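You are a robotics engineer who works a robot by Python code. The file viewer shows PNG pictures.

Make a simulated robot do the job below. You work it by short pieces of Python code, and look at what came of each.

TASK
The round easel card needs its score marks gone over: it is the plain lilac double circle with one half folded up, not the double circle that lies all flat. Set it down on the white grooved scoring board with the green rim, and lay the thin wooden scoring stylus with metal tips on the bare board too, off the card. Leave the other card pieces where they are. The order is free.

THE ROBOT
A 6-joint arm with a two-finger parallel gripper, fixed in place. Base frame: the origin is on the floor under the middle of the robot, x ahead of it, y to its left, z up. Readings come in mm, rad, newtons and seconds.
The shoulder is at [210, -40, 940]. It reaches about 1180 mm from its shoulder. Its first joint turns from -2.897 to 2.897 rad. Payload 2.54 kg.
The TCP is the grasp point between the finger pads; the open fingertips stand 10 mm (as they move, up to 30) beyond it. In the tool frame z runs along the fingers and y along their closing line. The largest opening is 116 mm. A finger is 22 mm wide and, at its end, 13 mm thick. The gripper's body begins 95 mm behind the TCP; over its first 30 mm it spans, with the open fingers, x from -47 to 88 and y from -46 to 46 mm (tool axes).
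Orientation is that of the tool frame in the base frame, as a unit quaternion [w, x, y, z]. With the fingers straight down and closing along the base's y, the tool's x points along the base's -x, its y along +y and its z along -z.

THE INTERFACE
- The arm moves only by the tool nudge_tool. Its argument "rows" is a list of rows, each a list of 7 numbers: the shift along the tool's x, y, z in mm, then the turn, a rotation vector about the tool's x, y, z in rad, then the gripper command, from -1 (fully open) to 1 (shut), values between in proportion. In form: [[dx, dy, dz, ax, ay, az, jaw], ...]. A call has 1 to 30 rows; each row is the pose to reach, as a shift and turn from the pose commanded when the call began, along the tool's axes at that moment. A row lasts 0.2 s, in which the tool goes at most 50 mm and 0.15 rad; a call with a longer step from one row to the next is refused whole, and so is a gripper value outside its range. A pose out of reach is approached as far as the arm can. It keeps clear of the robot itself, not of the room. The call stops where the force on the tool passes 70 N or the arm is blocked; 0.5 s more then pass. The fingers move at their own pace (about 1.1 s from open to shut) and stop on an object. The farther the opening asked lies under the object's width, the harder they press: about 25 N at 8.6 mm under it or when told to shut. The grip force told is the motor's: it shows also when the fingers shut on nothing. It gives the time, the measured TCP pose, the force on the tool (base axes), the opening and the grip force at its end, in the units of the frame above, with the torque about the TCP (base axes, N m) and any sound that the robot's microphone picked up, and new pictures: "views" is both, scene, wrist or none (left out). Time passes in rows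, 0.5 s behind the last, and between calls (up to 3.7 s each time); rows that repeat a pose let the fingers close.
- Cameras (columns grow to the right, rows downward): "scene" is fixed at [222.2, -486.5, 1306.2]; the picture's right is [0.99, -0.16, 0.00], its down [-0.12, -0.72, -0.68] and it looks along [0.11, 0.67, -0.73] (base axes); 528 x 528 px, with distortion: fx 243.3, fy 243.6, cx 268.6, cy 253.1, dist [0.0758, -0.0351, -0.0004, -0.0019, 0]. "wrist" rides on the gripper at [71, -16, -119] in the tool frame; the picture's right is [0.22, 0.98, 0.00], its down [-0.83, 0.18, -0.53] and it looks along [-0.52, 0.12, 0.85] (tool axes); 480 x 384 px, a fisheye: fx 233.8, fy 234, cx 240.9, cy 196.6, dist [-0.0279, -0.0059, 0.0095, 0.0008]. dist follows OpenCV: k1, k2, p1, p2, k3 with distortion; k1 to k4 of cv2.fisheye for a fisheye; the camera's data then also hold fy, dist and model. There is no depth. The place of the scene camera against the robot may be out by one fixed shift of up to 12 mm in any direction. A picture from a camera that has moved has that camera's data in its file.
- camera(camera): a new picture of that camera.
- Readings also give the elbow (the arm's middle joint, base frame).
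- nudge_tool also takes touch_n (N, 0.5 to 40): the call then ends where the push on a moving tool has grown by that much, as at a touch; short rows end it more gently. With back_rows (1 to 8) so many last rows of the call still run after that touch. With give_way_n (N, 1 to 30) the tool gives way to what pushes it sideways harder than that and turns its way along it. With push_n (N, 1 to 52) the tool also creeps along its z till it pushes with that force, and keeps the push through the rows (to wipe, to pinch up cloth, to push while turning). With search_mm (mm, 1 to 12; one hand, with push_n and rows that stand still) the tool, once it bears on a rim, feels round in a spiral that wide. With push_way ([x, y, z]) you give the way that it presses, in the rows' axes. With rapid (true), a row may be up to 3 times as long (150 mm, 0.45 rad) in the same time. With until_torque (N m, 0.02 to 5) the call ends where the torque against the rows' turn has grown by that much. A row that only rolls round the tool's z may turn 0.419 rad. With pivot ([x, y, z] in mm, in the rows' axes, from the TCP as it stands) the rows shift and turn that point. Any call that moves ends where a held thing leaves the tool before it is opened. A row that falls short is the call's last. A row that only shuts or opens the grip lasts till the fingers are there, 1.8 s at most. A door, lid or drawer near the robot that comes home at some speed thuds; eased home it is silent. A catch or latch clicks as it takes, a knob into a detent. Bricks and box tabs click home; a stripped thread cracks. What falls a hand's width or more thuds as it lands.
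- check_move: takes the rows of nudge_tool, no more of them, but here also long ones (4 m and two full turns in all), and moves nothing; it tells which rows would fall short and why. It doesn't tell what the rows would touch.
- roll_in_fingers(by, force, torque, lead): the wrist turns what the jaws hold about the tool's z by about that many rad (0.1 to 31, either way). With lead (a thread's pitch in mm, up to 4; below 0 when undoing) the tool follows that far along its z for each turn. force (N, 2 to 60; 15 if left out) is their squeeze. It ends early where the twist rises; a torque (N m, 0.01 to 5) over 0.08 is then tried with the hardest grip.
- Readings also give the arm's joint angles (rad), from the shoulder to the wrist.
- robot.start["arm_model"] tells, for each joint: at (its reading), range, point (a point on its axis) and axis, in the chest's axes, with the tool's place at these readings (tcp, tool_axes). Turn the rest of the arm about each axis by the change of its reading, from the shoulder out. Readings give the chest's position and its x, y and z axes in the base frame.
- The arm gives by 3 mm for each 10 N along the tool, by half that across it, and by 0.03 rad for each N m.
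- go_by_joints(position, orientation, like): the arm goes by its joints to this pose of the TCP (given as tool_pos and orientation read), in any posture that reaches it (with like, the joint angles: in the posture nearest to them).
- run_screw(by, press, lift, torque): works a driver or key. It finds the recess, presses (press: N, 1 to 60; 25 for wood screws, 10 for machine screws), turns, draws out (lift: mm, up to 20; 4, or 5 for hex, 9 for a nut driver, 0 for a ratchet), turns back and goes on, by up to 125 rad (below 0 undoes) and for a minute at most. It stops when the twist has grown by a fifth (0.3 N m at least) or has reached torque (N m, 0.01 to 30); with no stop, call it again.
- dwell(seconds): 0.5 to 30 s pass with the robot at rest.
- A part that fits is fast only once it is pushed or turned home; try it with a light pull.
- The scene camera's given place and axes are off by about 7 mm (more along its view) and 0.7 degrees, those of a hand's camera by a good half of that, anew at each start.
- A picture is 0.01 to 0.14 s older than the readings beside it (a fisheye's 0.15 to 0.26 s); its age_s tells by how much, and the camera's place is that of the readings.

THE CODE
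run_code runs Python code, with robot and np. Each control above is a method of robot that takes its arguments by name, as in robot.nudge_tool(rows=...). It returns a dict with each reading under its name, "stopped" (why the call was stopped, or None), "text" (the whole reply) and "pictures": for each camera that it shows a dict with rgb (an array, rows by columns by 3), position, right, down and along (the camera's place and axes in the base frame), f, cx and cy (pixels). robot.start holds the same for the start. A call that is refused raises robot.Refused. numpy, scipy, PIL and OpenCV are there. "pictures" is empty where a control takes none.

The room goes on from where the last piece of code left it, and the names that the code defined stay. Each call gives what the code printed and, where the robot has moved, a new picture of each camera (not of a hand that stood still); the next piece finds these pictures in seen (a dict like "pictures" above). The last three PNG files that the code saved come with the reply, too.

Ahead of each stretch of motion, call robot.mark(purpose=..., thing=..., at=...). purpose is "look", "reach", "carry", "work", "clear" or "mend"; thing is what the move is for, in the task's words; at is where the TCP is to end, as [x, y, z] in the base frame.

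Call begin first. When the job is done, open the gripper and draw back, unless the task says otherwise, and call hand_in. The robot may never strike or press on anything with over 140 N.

Request:
begin()

```text
The code runs in /workdir/runs/start0.
time: 0.0
tool_pos: [416.8, 60.1, 1044.5]
orientation: [0.0, 0.0, 1.0, -0.001]
ft_force: [0.0, 0.2, 0.3]
torque: [-0.01, -0.02, 0.01]
finger_gap: 116.0
gripper_force: 0.1
joint angles: [-0.454, -0.637, 0.0, 1.59, 0.0, 1.571, 0.454]
elbow: [-29.6, -155.6, 1297.4]
chest position: [210.0, 0.2, 939.8]
chest axes: [[1.0, 0.0004, -0.0004], [-0.0004, 1.0, 0.0003], [0.0004, -0.0003, 1.0]]
at 0 s; pictures: scene, wrist
```

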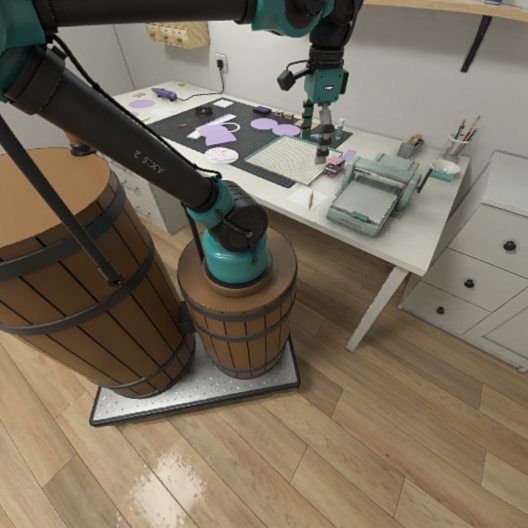

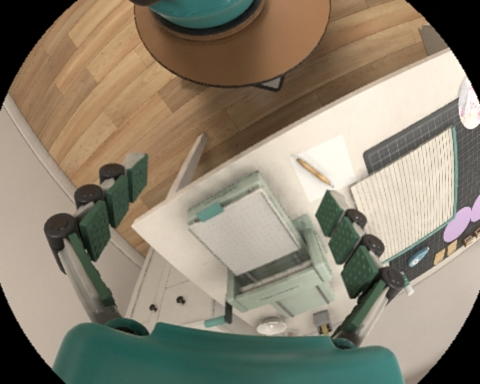

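```python
from PIL import Image
import cv2, os
print(robot.start.keys())
print(robot.start['arm_model'])
for k,v in robot.start['pictures'].items():
    print(k,{a:b for a,b in v.items() if a!='rgb'})
S=robot.start['pictures']['scene']; W=robot.start['pictures']['wrist']
def crop(p,box,s,name):
    im=Image.fromarray(p['rgb']).crop(box)
    im=im.resize((int(im.width*s),int(im.height*s)),Image.BICUBIC); im.save(name)
crop(S,(110,70,370,230),5,'a.png')
crop(W,(260,40,480,340),4,'b.png')
print(os.listdir('.'))
```

```text
dict_keys(['stopped', 'text', 'time', 'tool_pos', 'orientation', 'ft_force', 'torque', 'finger_gap', 'gripper_force', 'joint angles', 'elbow', 'chest position', 'chest axes', 'pictures', 'arm_model'])
{'at': [-0.45431, -0.6367, 0.0, 1.59017, -0.00017, 1.57027, 0.45396], 'range': [[-2.86234, 2.86234], [-0.90757, 1.46608], [0.0, 0.0], [0.48869, 2.9147], [-2.86234, 2.86234], [-2.00713, 2.00713], [-3.00197, 3.00197]], 'point': [[-0.3, -39.8, -159.2], [-0.4, -39.7, 0.8], [-71.8, -74.6, 108.2], [-238.4, -155.8, 358.7], [116.3, 17.4, 351.1], [206.2, 61.3, 351.2], [206.2, 61.3, 286.2]], 'axis': [[0.0004, -0.0003, -1.0], [0.0, 0.0, 0.0], [0.0, 0.0, 0.0], [0.0, 0.0, 0.0], [0.8986, 0.4388, 0.0002], [-0.4388, 0.8986, -0.0006], [0.001, -0.0002, -1.0]], 'slides': [False, False, False, False, False, False, False], 'tcp': [206.4, 61.2, 106.2], 'tool_axes': [[-1.0, -0.0004, -0.001], [-0.0004, 1.0, -0.0002], [0.001, -0.0002, -1.0]]}
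scene {'position': array([ 222.2, -486.5, 1306.2]), 'right': array([ 0.9864, -0.1644,  0.    ]), 'down': array([-0.1206, -0.7234, -0.6798]), 'along': array([ 0.1117,  0.6705, -0.7334]), 'f': 243.3, 'cx': 268.6, 'cy': 253.1, 'fy': 243.6, 'dist': array([ 0.0758, -0.0351, -0.0004, -0.0019,  0.    ]), 'model': 'radial', 'age_s': 0.038}
wrist {'position': array([ 345.3,   46.5, 1162.5]), 'right': array([-2.149e-01,  9.766e-01,  2.000e-04]), 'down': array([0.8259, 0.1815, 0.5338]), 'along': array([ 0.5213,  0.1149, -0.8456]), 'f': 233.8, 'cx': 240.9, 'cy': 196.6, 'fy': 234.0, 'dist': array([-0.0279, -0.0059,  0.0095,  0.0008]), 'model': 'fisheye', 'age_s': 0.157}
['now.json', '.link', '.new', 'a.png', '.mark', '.shown', 'printed.txt', 'pics', 'b.png']
at 0 s; pictures: a.png, b.png
```

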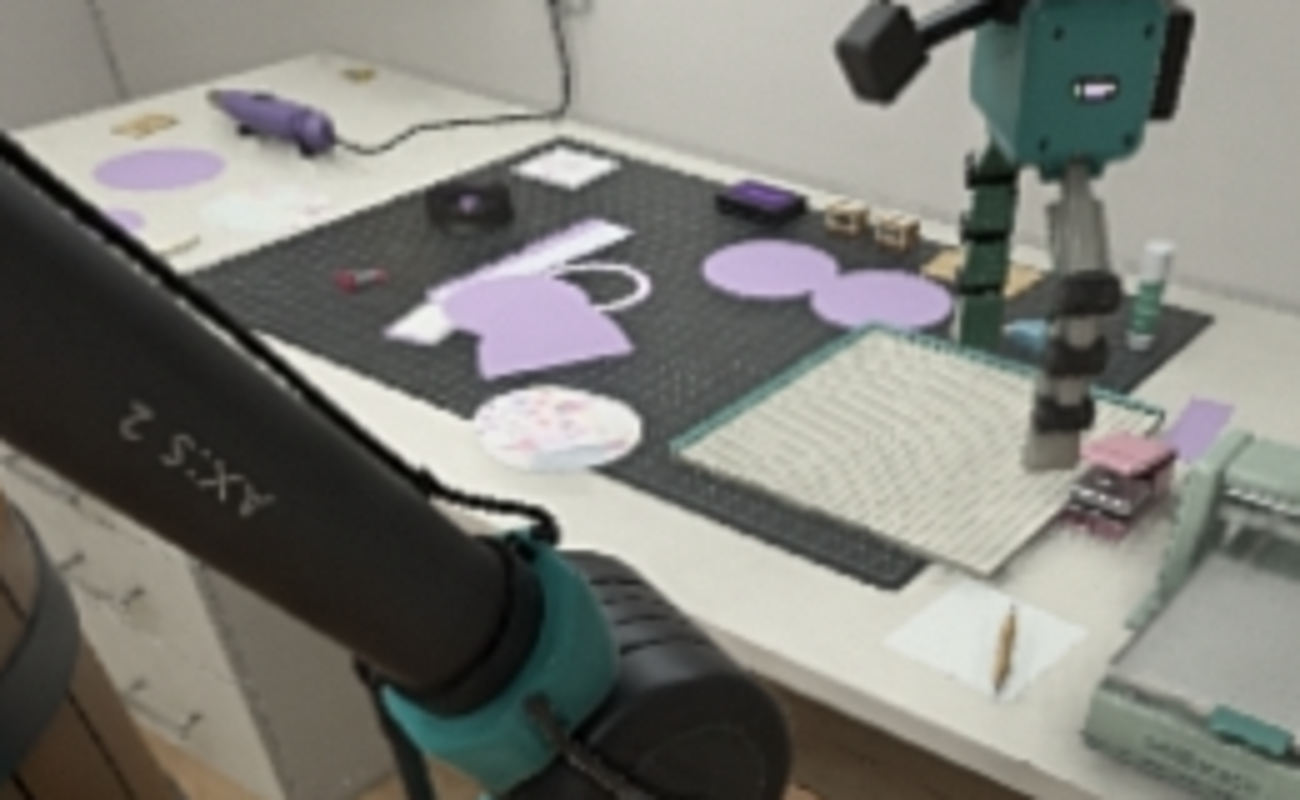

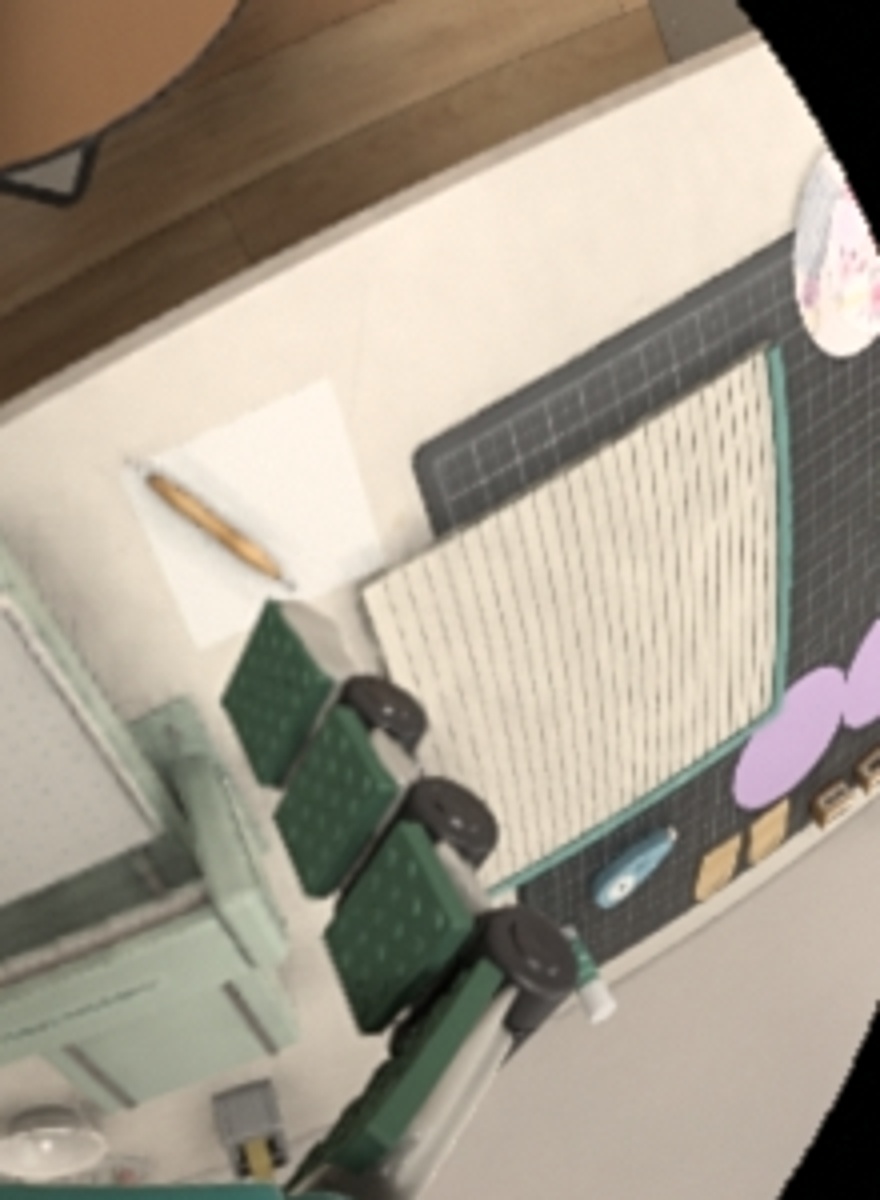

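```python
from scipy.spatial.transform import Rotation as Rot
def ray(p,u,v):
    K=np.array([[p['f'],0,p['cx']],[0,p['fy'],p['cy']],[0,0,1.]])
    pt=np.array([[[u,v]]],float)
    if p['model']=='fisheye': n=cv2.fisheye.undistortPoints(pt,K,np.array(p['dist'],float))[0,0]
    else: n=cv2.undistortPoints(pt,K,np.array(p['dist'],float))[0,0]
    d=n[0]*np.array(p['right'])+n[1]*np.array(p['down'])+np.array(p['along'])
    return np.array(p['position'],float),d/np.linalg.norm(d)
def proj(p,X):
    X=np.atleast_2d(np.array(X,float))-p['position']
    c=np.stack([X@p['right'],X@p['down'],X@p['along']],1)
    K=np.array([[p['f'],0,p['cx']],[0,p['fy'],p['cy']],[0,0,1.]])
    if p['model']=='fisheye':
        r=np.hypot(c[:,0],c[:,1]); th=np.arctan2(r,c[:,2]); k=p['dist']
        td=th*(1+k[0]*th**2+k[1]*th**4+k[2]*th**6+k[3]*th**8)
        return np.stack([p['cx']+p['f']*td*c[:,0]/r,p['cy']+p['fy']*td*c[:,1]/r],1)
    return cv2.projectPoints(c,np.zeros(3),np.zeros(3),K,np.array(p['dist'],float))[0][:,0]
def onz(p,u,v,z):
    o,d=ray(p,u,v); return o+d*(z-o[2])/d[2]
def tri(*obs):
    A=np.zeros((3,3));b=np.zeros(3);rs=[]
    for p,u,v in obs:
        o,d=ray(p,u,v);M=np.eye(3)-np.outer(d,d);A+=M;b+=M@o;rs.append((o,M))
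    X=np.linalg.solve(A,b)
    return X,[round(float(np.linalg.norm(M@(X-o))),1) for o,M in rs]
np.set_printoptions(precision=1,suppress=True)
sa=lambda X,Y:(S,110+X/5-.5,70+Y/5-.5)
wb=lambda X,Y:(W,260+X/4-.5,40+Y/4-.5)
for n,a,b in [('sty far',(1012,603),(295,587)),('sty near',(998,697),(130,462)),('bL',(672,447),(777,347)),('bN',(990,575),(362,588)),('bF',(875,323),(785,714)),('paperL',(887,638),(328,380)),('mat',(890,590),(412,450)),('glue',(1160,243),(603,1018))]:
    print(n,tri(sa(*a),wb(*b)))
crop(S,(180,100,270,170),12,'a.png')
crop(S,(270,140,380,220),10,'b.png')
```

```text
sty far (array([508.3, 260.4, 801.6]), [0.3, 0.3])
sty near (array([471.9, 164.8, 792.4]), [0.3, 0.3])
bL (array([286.9, 494.4, 820.3]), [5.6, 5.6])
bN (array([499.7, 293.8, 805.2]), [1.1, 1.1])
bF (array([485.1, 653.3, 846.4]), [1.2, 1.2])
paperL (array([409.7, 237.7, 798.3]), [0.0, 0.0])
mat (array([424.7, 289.3, 803.8]), [1.7, 1.7])
glue (array([742.9, 649.3, 892.3]), [5.2, 5.2])
at 0 s; pictures: a.png, b.png
```

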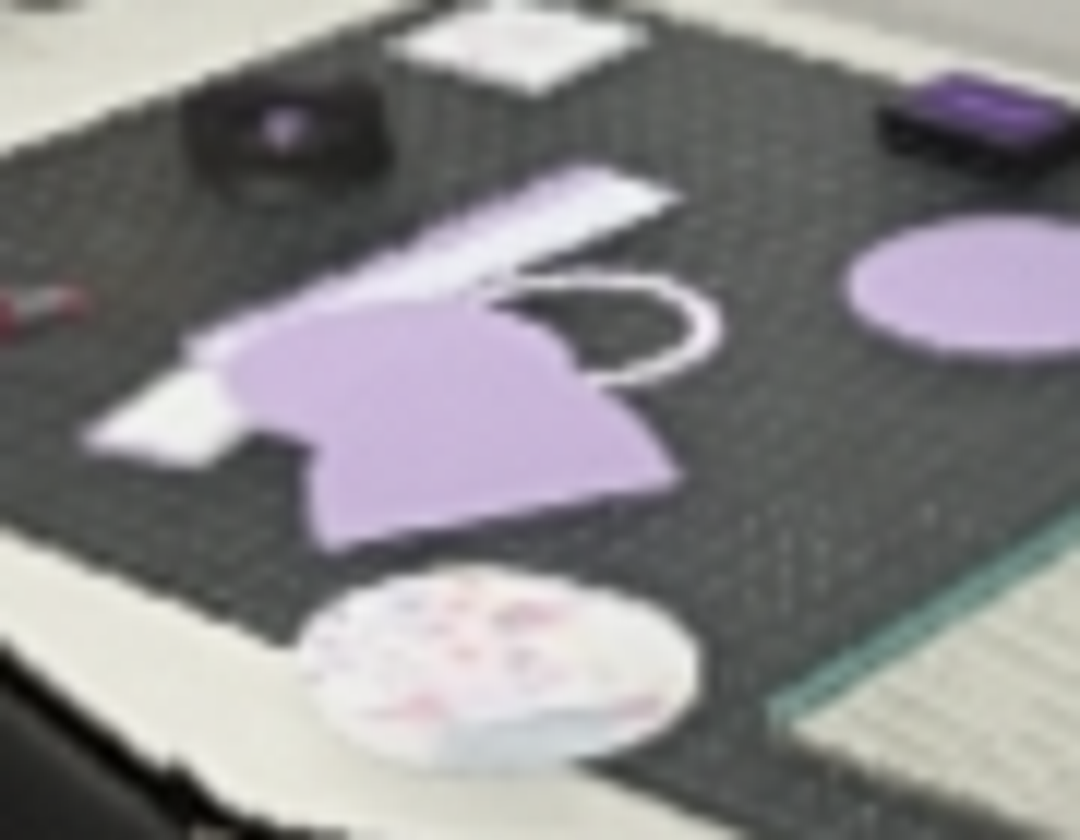

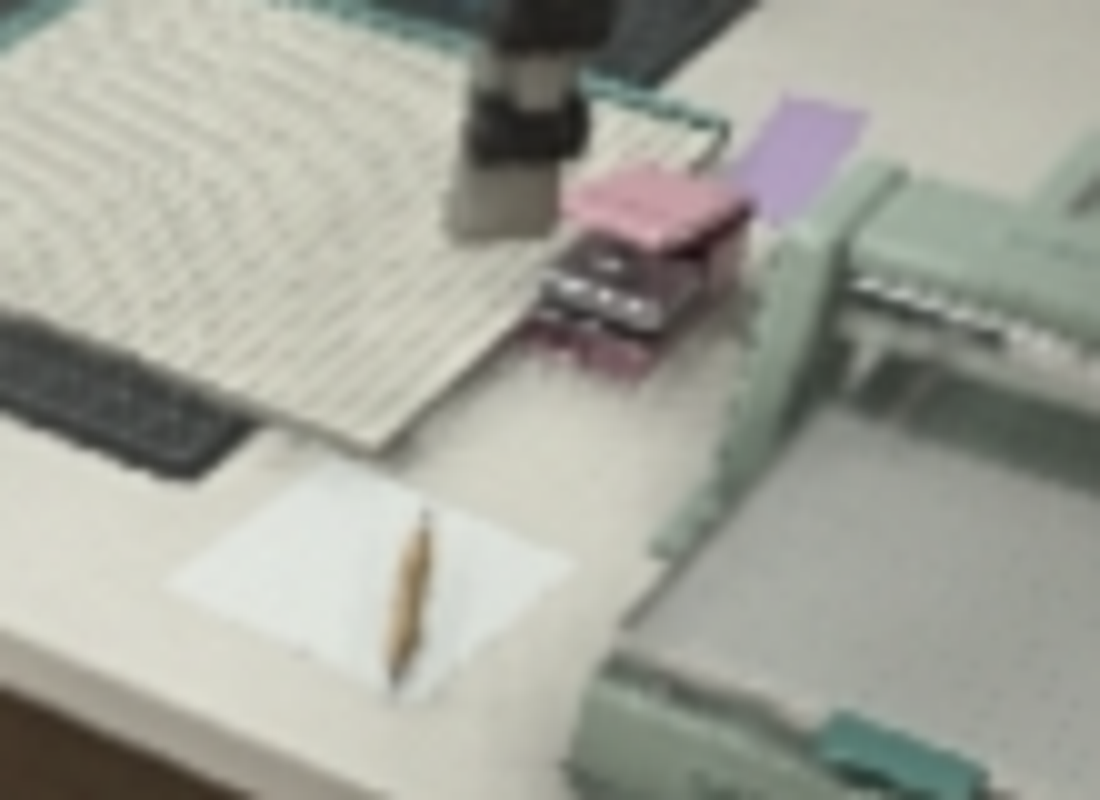

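```python
def topdown(p,z,x0,x1,y0,y1,s,name,grid=50):
    # image right = +x, image up = +y
    xs=np.arange(x0,x1,1/s); ys=np.arange(y1,y0,-1/s)
    X,Y=np.meshgrid(xs,ys); P=np.stack([X.ravel(),Y.ravel(),np.full(X.size,z)],1)
    uv=proj(p,P).astype(np.float32)
    im=cv2.remap(p['rgb'],uv[:,0].reshape(X.shape),uv[:,1].reshape(X.shape),cv2.INTER_CUBIC)
    im=np.ascontiguousarray(im)
    if grid:
        for x in range(int(np.ceil(x0/grid)*grid),int(x1),grid):
            u=int((x-x0)*s); cv2.line(im,(u,0),(u,12),(255,0,0),1); cv2.putText(im,str(x),(u+2,22),0,.4,(255,0,0),1)
            for y in range(int(np.ceil(y0/grid)*grid),int(y1),grid):
                v=int((y1-y)*s); cv2.drawMarker(im,(u,v),(255,0,0),cv2.MARKER_CROSS,6,1)
        for y in range(int(np.ceil(y0/grid)*grid),int(y1),grid):
            v=int((y1-y)*s); cv2.putText(im,str(y),(2,v+4),0,.4,(255,0,0),1)
    Image.fromarray(im).save(name); return im
_=topdown(S,795,-200,850,50,1150,1,'a.png',100)
_=topdown(W,795,100,850,50,950,1.2,'b.png',100)
sc=lambda X,Y:(S,180+X/12-.5,100+Y/12-.5)
for q in [(330,550),(682,478),(305,445),(585,385),(222,385),(420,300)]:
    print(q,onz(*sc(*q),795),onz(*sc(*q),850))
```

```text
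(330, 550) [128.  710.3 795. ] [138.1 581.5 850. ]
(682, 478) [269.3 757.  795. ] [264.2 623.2 850. ]
(305, 445) [118.2 809.8 795. ] [129.4 670.4 850. ]
(585, 385) [235.8 855.2 795. ] [234.3 710.8 850. ]
(222, 385) [ 83.6 875.3 795. ] [ 98.5 728.8 850. ]
(420, 300) [168.5 958.  795. ] [174.3 802.6 850. ]
at 0 s; pictures: a.png, b.png
```

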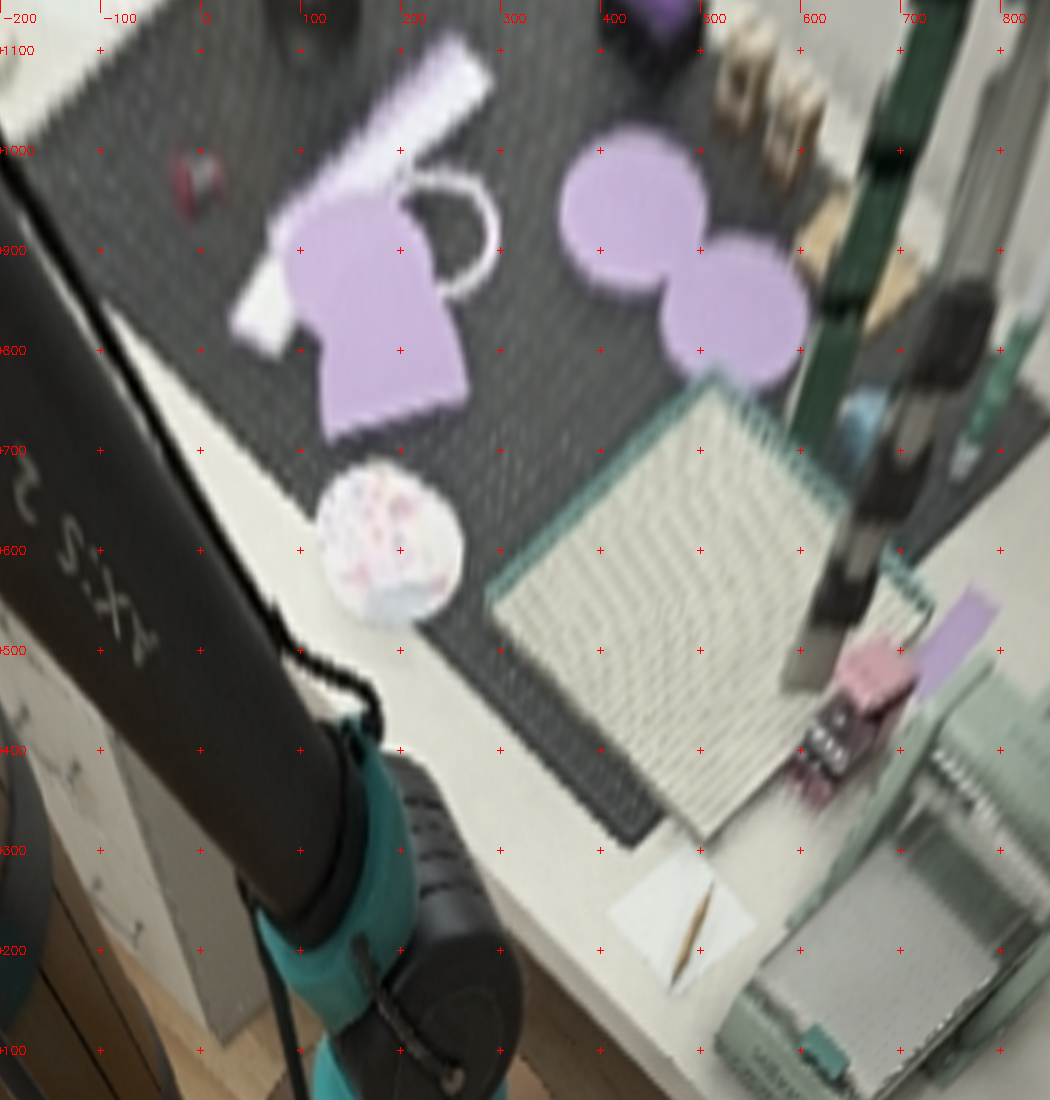

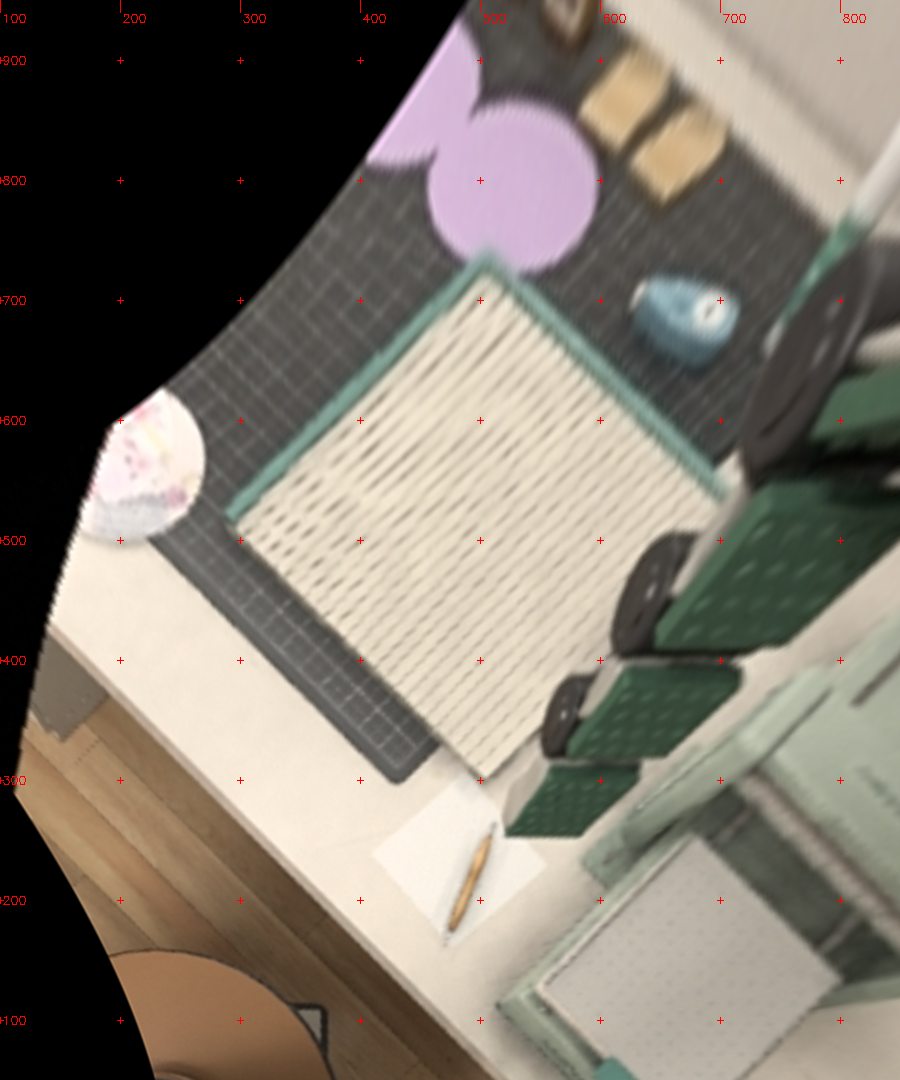

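```python
from scipy.spatial.transform import Slerp
def Rq(q): return Rot.from_quat([q[1],q[2],q[3],q[0]])
R0=Rot.from_matrix(np.array([[-1,0,0],[0,1,0],[0,0,-1.]]))
def Ryaw(deg): return Rot.from_euler('z',deg,degrees=True)*R0
def jaw(w): return float(np.clip(1-2*w/116,-1,1))
st={'p':np.array(robot.start['tool_pos'],float),'R':Rq(robot.start['orientation']),'j':-1.0}
def mkrows(poses):
    rows=[]
    for p,R,j in poses:
        d=st['R'].inv().apply(np.array(p,float)-st['p']); a=(st['R'].inv()*R).as_rotvec()
        rows.append([float(x) for x in (*d,*a,j)])
    return rows
def ease(t): return 0.5*t+0.5*(t*t*(3-2*t)) if False else t*t*(3-2*t)
def path(pts,R1=None,j1=None,v=42,w=0.13,n=None,rs=(0,1),js=(0,1)):
    # smooth Bezier through control points from the present pose
    P=np.array([st['p']]+[np.array(q,float) for q in pts]); R1=st['R'] if R1 is None else R1; j1=st['j'] if j1 is None else j1
    from math import comb
    T=np.linspace(0,1,400); m=len(P)-1
    C=sum(comb(m,i)*(T**i*(1-T)**(m-i))[:,None]*P[i] for i in range(m+1))
    L=np.r_[0,np.cumsum(np.linalg.norm(np.diff(C,axis=0),axis=1))]
    ang=(st['R'].inv()*R1).magnitude()
    if n is None: n=int(max(2,np.ceil(1.5*L[-1]/v),np.ceil(1.5*ang/w/(rs[1]-rs[0]))))
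    sl=Slerp([0,1],Rot.concatenate([st['R'],R1])); out=[]
    for i in range(1,n+1):
        t=i/n; s=ease(t)*L[-1]
        p=np.array([np.interp(s,L,C[:,k]) for k in range(3)])
        tr=ease(np.clip((t-rs[0])/(rs[1]-rs[0]),0,1)); tj=np.clip((t-js[0])/(js[1]-js[0]),0,1)
        out.append((p,sl(tr),st['j']+(j1-st['j'])*tj))
    return out
log=[]
def run(poses,**kw):
    r=robot.nudge_tool(rows=mkrows(poses),**kw); log.append(r)
    if r['stopped'] is None: st['p'],st['R']=np.array(poses[-1][0],float),poses[-1][1]
    else: st['p'],st['R']=np.array(r['tool_pos'],float),Rq(r['orientation'])
    st['j']=poses[-1][2]
    print(r['text']); return r
tgt=[490,208,905]
ps=path([tgt],Ryaw(68.6),jaw(34))
print(len(ps)); print(robot.check_move(rows=mkrows(ps))['text'])
robot.mark(purpose='reach',thing='scoring stylus',at=tgt)
r=run(ps)
```

```text
14
every row is in reach
time: 4.0
tool_pos: [491.2, 210.1, 906.2]
orientation: [-0.001, -0.562, 0.827, -0.001]
ft_force: [0.1, 0.6, 0.6]
torque: [-0.01, 0.02, -0.03]
finger_gap: 34.3
gripper_force: 0.1
joint angles: [-0.728, -0.103, 0.0, 2.194, 0.0, 1.571, -0.466]
elbow: [176.0, -67.6, 1385.3]
joints allow a turn about the tool's z of: [3.491, -2.443]
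chest position: [210.2, 0.6, 939.8]
chest axes: [[1.0, 0.0, -0.0006], [0.0, 1.0, -0.0002], [0.0006, 0.0002, 1.0]]
at 4 s; pictures: scene, wrist
```

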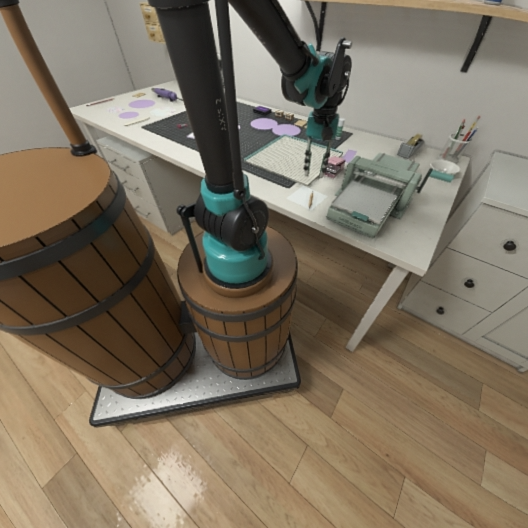

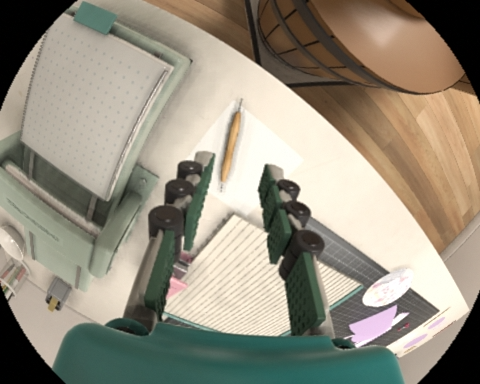

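```python
W1=seen['wrist']; S1=seen['scene']
print({a:b for a,b in W1.items() if a!='rgb'})
crop(W1,(170,85,320,235),7,'a.png')
crop(W,(280,125,370,210),11,'b.png')
crop(S1,(280,120,360,220),10,'c.png')
```

```text
{'position': array([ 478.3,  140.2, 1023.9]), 'right': array([-1. ,  0.2, -0. ]), 'down': array([0.1, 0.8, 0.5]), 'along': array([ 0.1,  0.5, -0.8]), 'f': 233.8, 'cx': 240.9, 'cy': 196.6, 'fy': 234.0, 'dist': array([-0., -0.,  0.,  0.]), 'model': 'fisheye', 'age_s': 0.159}
at 4 s; pictures: a.png, b.png, c.png
```

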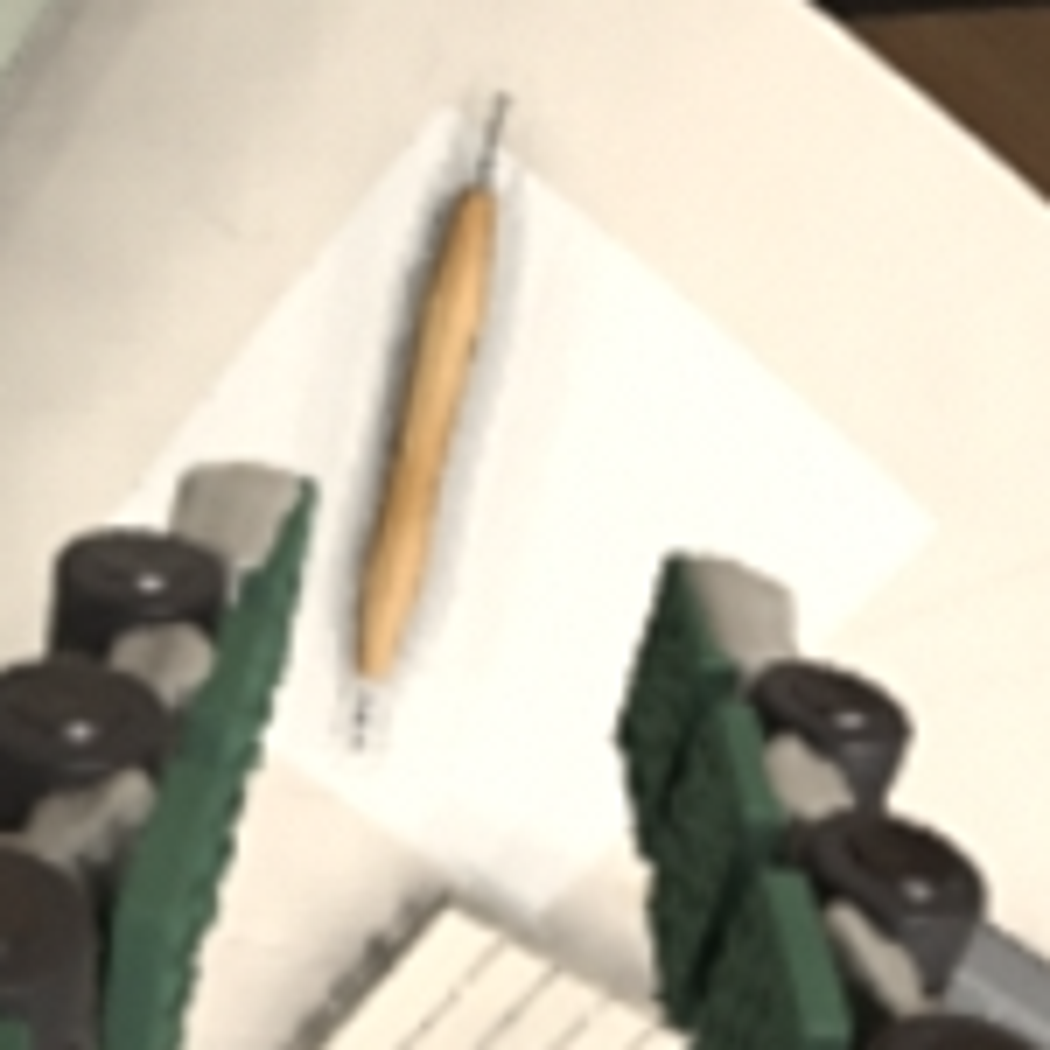

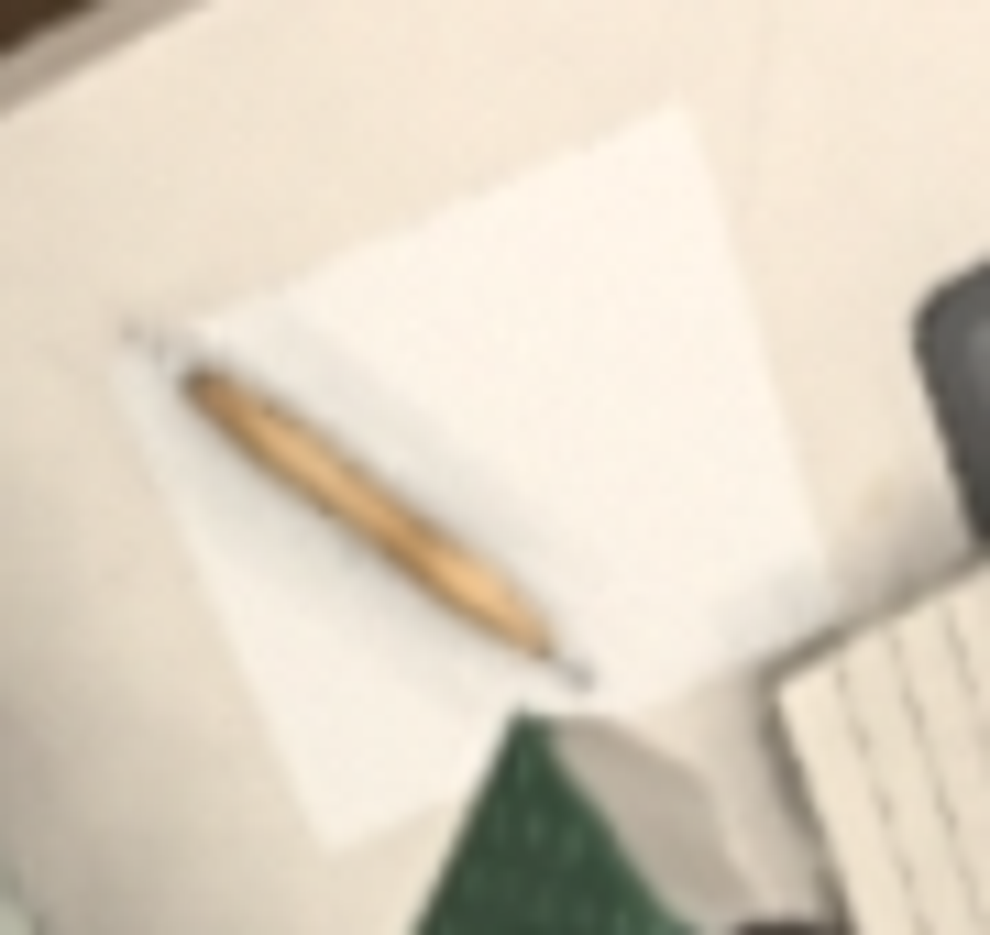

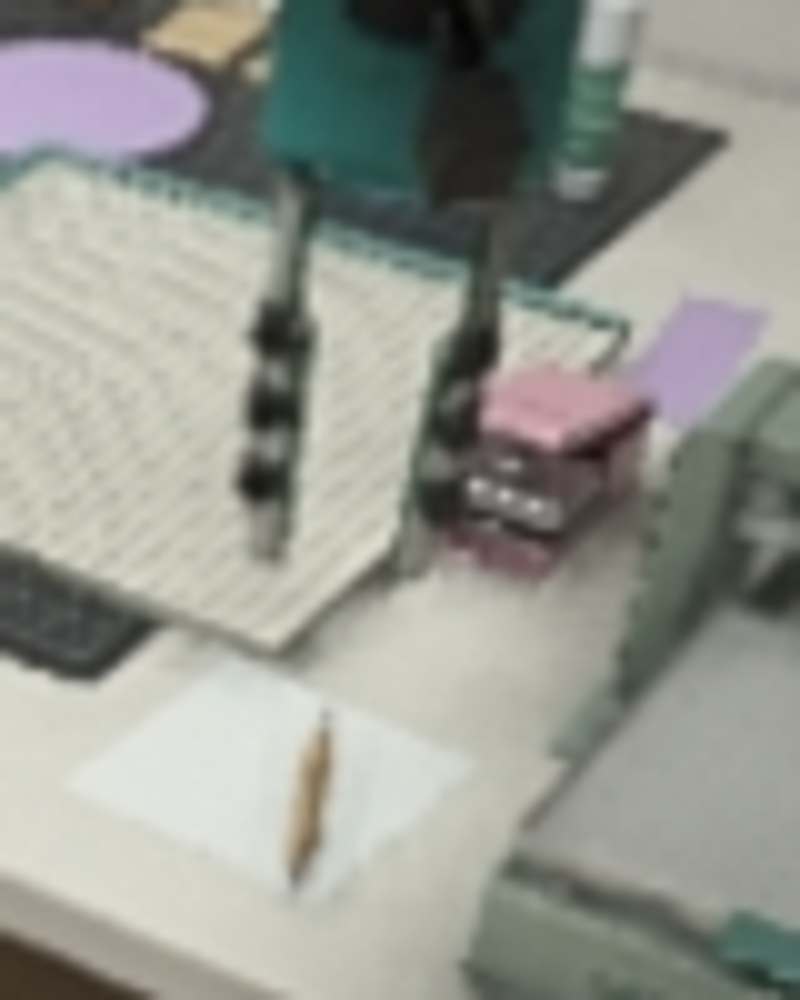

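```python
np.set_printoptions(precision=2,suppress=True)
w1=lambda X,Y:(W1,170+X/7-.5,85+Y/7-.5)
w0=lambda X,Y:(W,280+X/11-.5,125+Y/11-.5)
for n,a,b in [('tip near',(504,96),(128,330)),('wood near',(482,190),(190,377)),('wood far',(371,677),(547,650)),('tip far',(356,745),(588,683)),('paperL',(940,524),(683,100)),('board N',(450,905),(778,688))]:
    print(n,tri(w1(*a),w0(*b)))
# fingertips in tool frame
def tool_ray(u,v):
    o,d=ray(W1,u,v); Rm=Rq(log[-1]['orientation']); return Rm.inv().apply(o-np.array(log[-1]['tool_pos'])),Rm.inv().apply(d)
for q in [(315,482),(672,553),(615,738)]:
    o,d=tool_ray(*w1(*q)[1:])
    print(q,o,[o+d*(x-o[0])/d[0] for x in (11,-11)],[o+d*(y-o[1])/d[1] for y in (17.15,)])
for z in (10,20,30):
    print(z,[ (proj(W1,np.array(log[-1]['tool_pos'])+Rq(log[-1]['orientation']).apply([x,y,z]))[0]-[170,85]+.5)*7 for x,y in ((11,-17.15),(11,17.15),(-11,17.15))])
```

```text
tip near (array([484.56, 177.12, 750.98]), [1.2, 1.2])
wood near (array([491.17, 192.51, 748.17]), [1.9, 1.9])
wood far (array([526.25, 279.34, 752.7 ]), [1.7, 1.7])
tip far (array([532.34, 293.46, 750.59]), [2.8, 2.8])
paperL (array([416.5 , 265.64, 748.46]), [2.1, 2.1])
board N (array([519.18, 327.68, 761.12]), [1.9, 1.9])
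(315, 482) [  70.07  -13.8  -117.5 ] [array([ 11.  , -18.68,  24.61]), array([-11.  , -20.49,  77.55])] [array([  445.13,    17.15, -1019.89])]
(672, 553) [  70.07  -13.8  -117.5 ] [array([11.  , 15.82, 24.74]), array([-11.  ,  26.86,  77.72])] [array([ 8.35, 17.15, 31.12])]
(615, 738) [  70.07  -13.8  -117.5 ] [array([ 11.  ,   7.83, -12.71]), array([-11.  ,  15.89,  26.33])] [array([-14.43,  17.15,  32.41])]
10 [array([315.11, 548.51]), array([702.  , 625.16]), array([638.03, 829.15])]
20 [array([326.3 , 503.75]), array([690.41, 576.74]), array([630.98, 772.84])]
30 [array([336.3 , 464.22]), array([679.98, 533.74]), array([624.53, 722.12])]
at 4 s; pictures: none, as the robot has not moved
```

```python
tgt=[507.5,234,808]
ps=path([[505,230,860],tgt],Ryaw(67.8),jaw(28),v=30)
robot.mark(purpose='reach',thing='scoring stylus',at=tgt)
r=run(ps)
```

```text
time: 5.7
tool_pos: [508.3, 235.3, 808.9]
orientation: [0.001, -0.558, 0.83, 0.003]
ft_force: [-0.4, -0.1, -0.6]
torque: [0.02, -0.02, -0.01]
finger_gap: 28.8
gripper_force: 0.1
joint angles: [-0.744, 0.175, 0.0, 2.529, 0.005, 1.567, -0.442]
elbow: [267.3, 12.9, 1377.4]
joints allow a turn about the tool's z of: [3.316, -2.443]
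chest position: [211.1, -0.5, 939.7]
chest axes: [[1.0, 0.0, -0.0007], [0.0, 1.0, -0.0005], [0.0007, 0.0005, 1.0]]
at 6 s; pictures: scene, wrist
```

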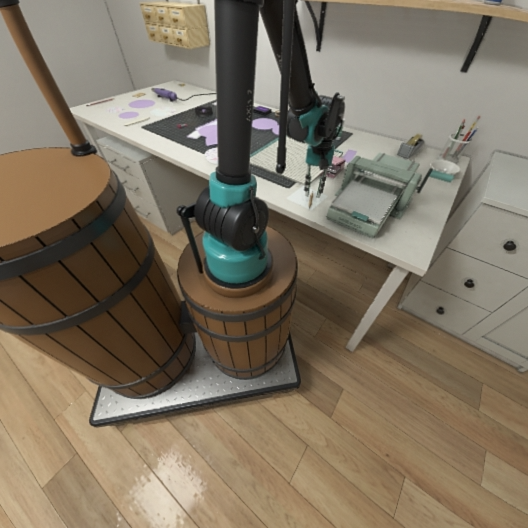

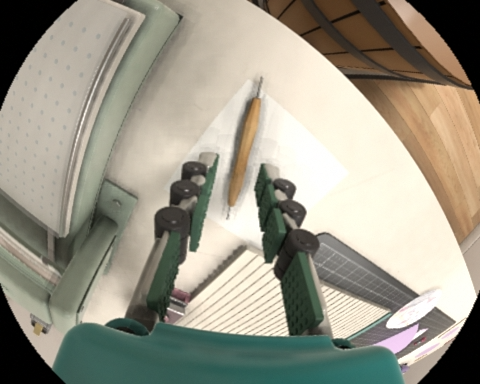

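```python
W2=seen['wrist']; S2=seen['scene']
crop(W2,(170,65,360,265),5.5,'a.png')
crop(S2,(280,140,360,220),12,'c.png')
```

```text
at 6 s; pictures: a.png, c.png
```

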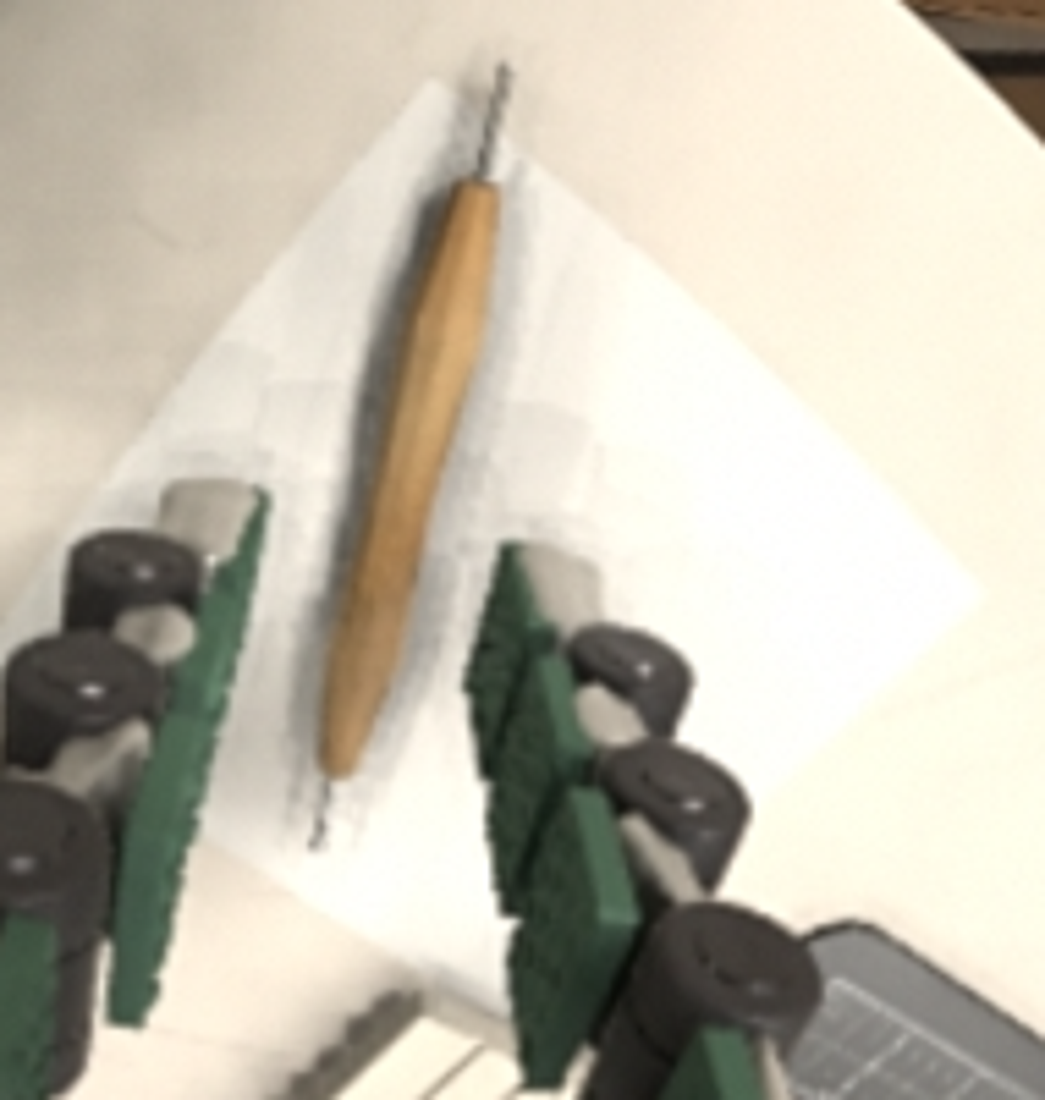

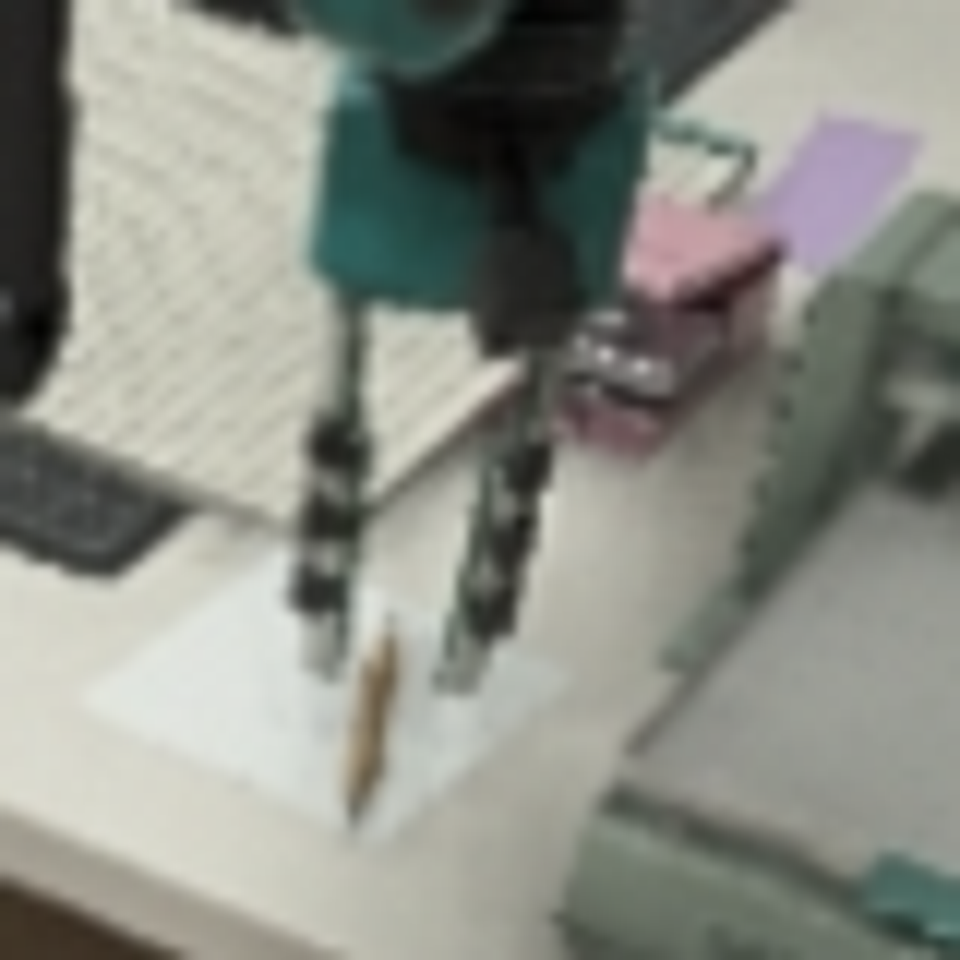

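```python
from scipy.optimize import least_squares
w2=lambda X,Y:(W2,170+X/5.5-.5,65+Y/5.5-.5)
TR={}
def regcam(p,r): TR[id(p)]=(np.array(r['tool_pos'],float),Rq(r['orientation']))
regcam(W,robot.start);regcam(W1,log[0]);regcam(W2,log[1])
def corr(p,e):
    # e: camera-frame shift (mm) and turn (rad)
    M=np.stack([p['right'],p['down'],p['along']],1).astype(float)
    M2=M@Rot.from_rotvec(e[3:6]).as_matrix()
    q=dict(p); q['position']=np.array(p['position'],float)+M@e[:3]; q['right'],q['down'],q['along']=M2.T
    return q
pts={'tn':[w0(128,330),w1(504,96),w2(504,68)],'wn':[w0(190,377),w1(482,190),w2(478,184)],'wf':[w0(547,650),w1(371,677),w2(337,773)],
'tf':[w0(588,683),w1(356,745),w2(315,846)],'pl':[w0(683,100),w1(940,524),w2(987,593)],'bn':[w0(778,688),w1(450,905),w2(424,1016)]}
fing=[(w1(315,482),(11,-17.15)),(w1(672,553),(11,17.15)),(w1(615,738),(-11,17.15)),(w2(268,492),(11,-14.4)),(w2(503,543),(11,14.4)),(w2(465,685),(-11,14.4))]
def res(x):
    e=x[:6]; out=list(e[:3]/2.5)+list(e[3:]/0.005); zt=x[6]
    for i,(k,obs) in enumerate(pts.items()):
        X=x[7+3*i:10+3*i]
        for p,u,v in obs: out+=list((proj(corr(p,e),X)[0]-[u,v])/0.6)
    for (p,u,v),(a,b) in fing:
        t,Rm=TR[id(p)]; out+=list((proj(corr(p,e),t+Rm.apply([a,b,zt]))[0]-[u,v])/1.5)
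    return np.array(out)
x0=np.r_[np.zeros(6),26,np.concatenate([tri(*o)[0] for o in pts.values()])]
s=least_squares(res,x0); E=s.x[:6]
print(s.x[:3],np.degrees(s.x[3:6]),s.x[6],s.cost)
for i,k in enumerate(pts): print(k,s.x[7+3*i:10+3*i],tri(*pts[k]), tri(*pts[k][1:]))
print(np.sqrt(np.diag(np.linalg.inv(s.jac.T@s.jac)))[:10])
```

```text
[0.41 1.03 0.89] [0.28 0.44 0.47] 24.83215605684843 9.665656251244808
tn [480.64 176.37 762.14] (array([483.24, 175.86, 755.77]), [1.3, 1.7, 1.0]) (array([483.65, 174.36, 776.55]), [0.3, 0.3])
wn [486.38 191.2  760.97] (array([489.38, 191.01, 753.91]), [2.3, 2.2, 1.4]) (array([489.01, 186.9 , 783.48]), [0.5, 0.5])
wf [521.17 276.29 761.69] (array([523.89, 276.21, 759.47]), [2.3, 1.6, 1.2]) (array([524.21, 277.97, 758.76]), [0.8, 0.8])
tf [527.55 290.75 759.95] (array([529.67, 289.4 , 759.15]), [3.7, 2.2, 1.6]) (array([530.53, 292.57, 757.66]), [0.5, 0.5])
pl [414.57 263.15 759.18] (array([416.11, 262.59, 755.59]), [2.7, 2.5, 1.5]) (array([419.52, 258.95, 765.53]), [1.0, 1.0])
bn [515.22 324.53 768.61] (array([516.89, 322.82, 768.9 ]), [2.5, 1.8, 1.1]) (array([517.33, 323.36, 770.08]), [0.8, 0.8])
[0.58 1.61 2.18 0.   0.   0.   3.12 0.55 0.87 3.85]
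at 6 s; pictures: none, as the robot has not moved
```

```python
R=Ryaw(67.7); j=jaw(23)
xy=[503.2,232.5]
ps=[([505.3,233.2,803],R,jaw(25)),([*xy,797],R,j),([*xy,792],R,j)]+[([*xy,z],R,j) for z in np.arange(789,771,-2.0)]
ps.append(([*xy,ps[-1][0][2]+2.5],R,j))
robot.mark(purpose='reach',thing='scoring stylus',at=[504,234,783])
r=run(ps,touch_n=2.5,back_rows=1)
```

```text
time: 8.4
tool_pos: [504.0, 234.6, 792.6]
orientation: [0.0, -0.558, 0.83, 0.001]
ft_force: [-0.1, -0.1, 0.4]
torque: [0.01, -0.01, -0.02]
finger_gap: 22.4
gripper_force: 0.1
joint angles: [-0.749, 0.213, 0.0, 2.59, 0.003, 1.569, -0.436]
elbow: [280.7, 25.2, 1377.6]
joints allow a turn about the tool's z of: [3.316, -2.443]
a touch in row 6; it went on from row 13
chest position: [211.1, -0.5, 939.7]
chest axes: [[1.0, 0.0, -0.0006], [0.0, 1.0, -0.0005], [0.0006, 0.0005, 1.0]]
at 8 s; pictures: scene, wrist
```

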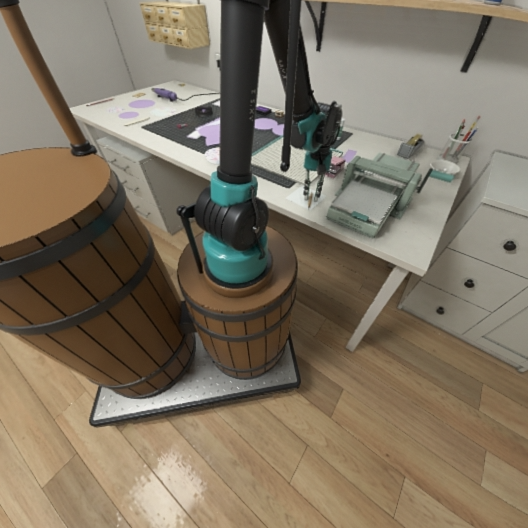

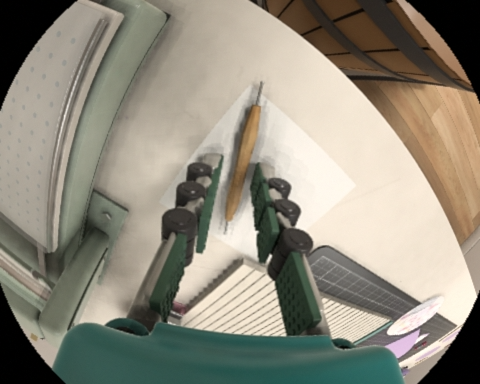

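```python
print(r['stopped'])
st['p']=np.array(r['tool_pos'],float);st['R']=Rq(r['orientation'])
W3=seen['wrist']; S3=seen['scene']; regcam(W3,r)
crop(W3,(170,70,370,270),5.5,'a.png')
crop(S3,(280,150,350,220),13,'c.png')
```

```text
None
at 8 s; pictures: a.png, c.png
```

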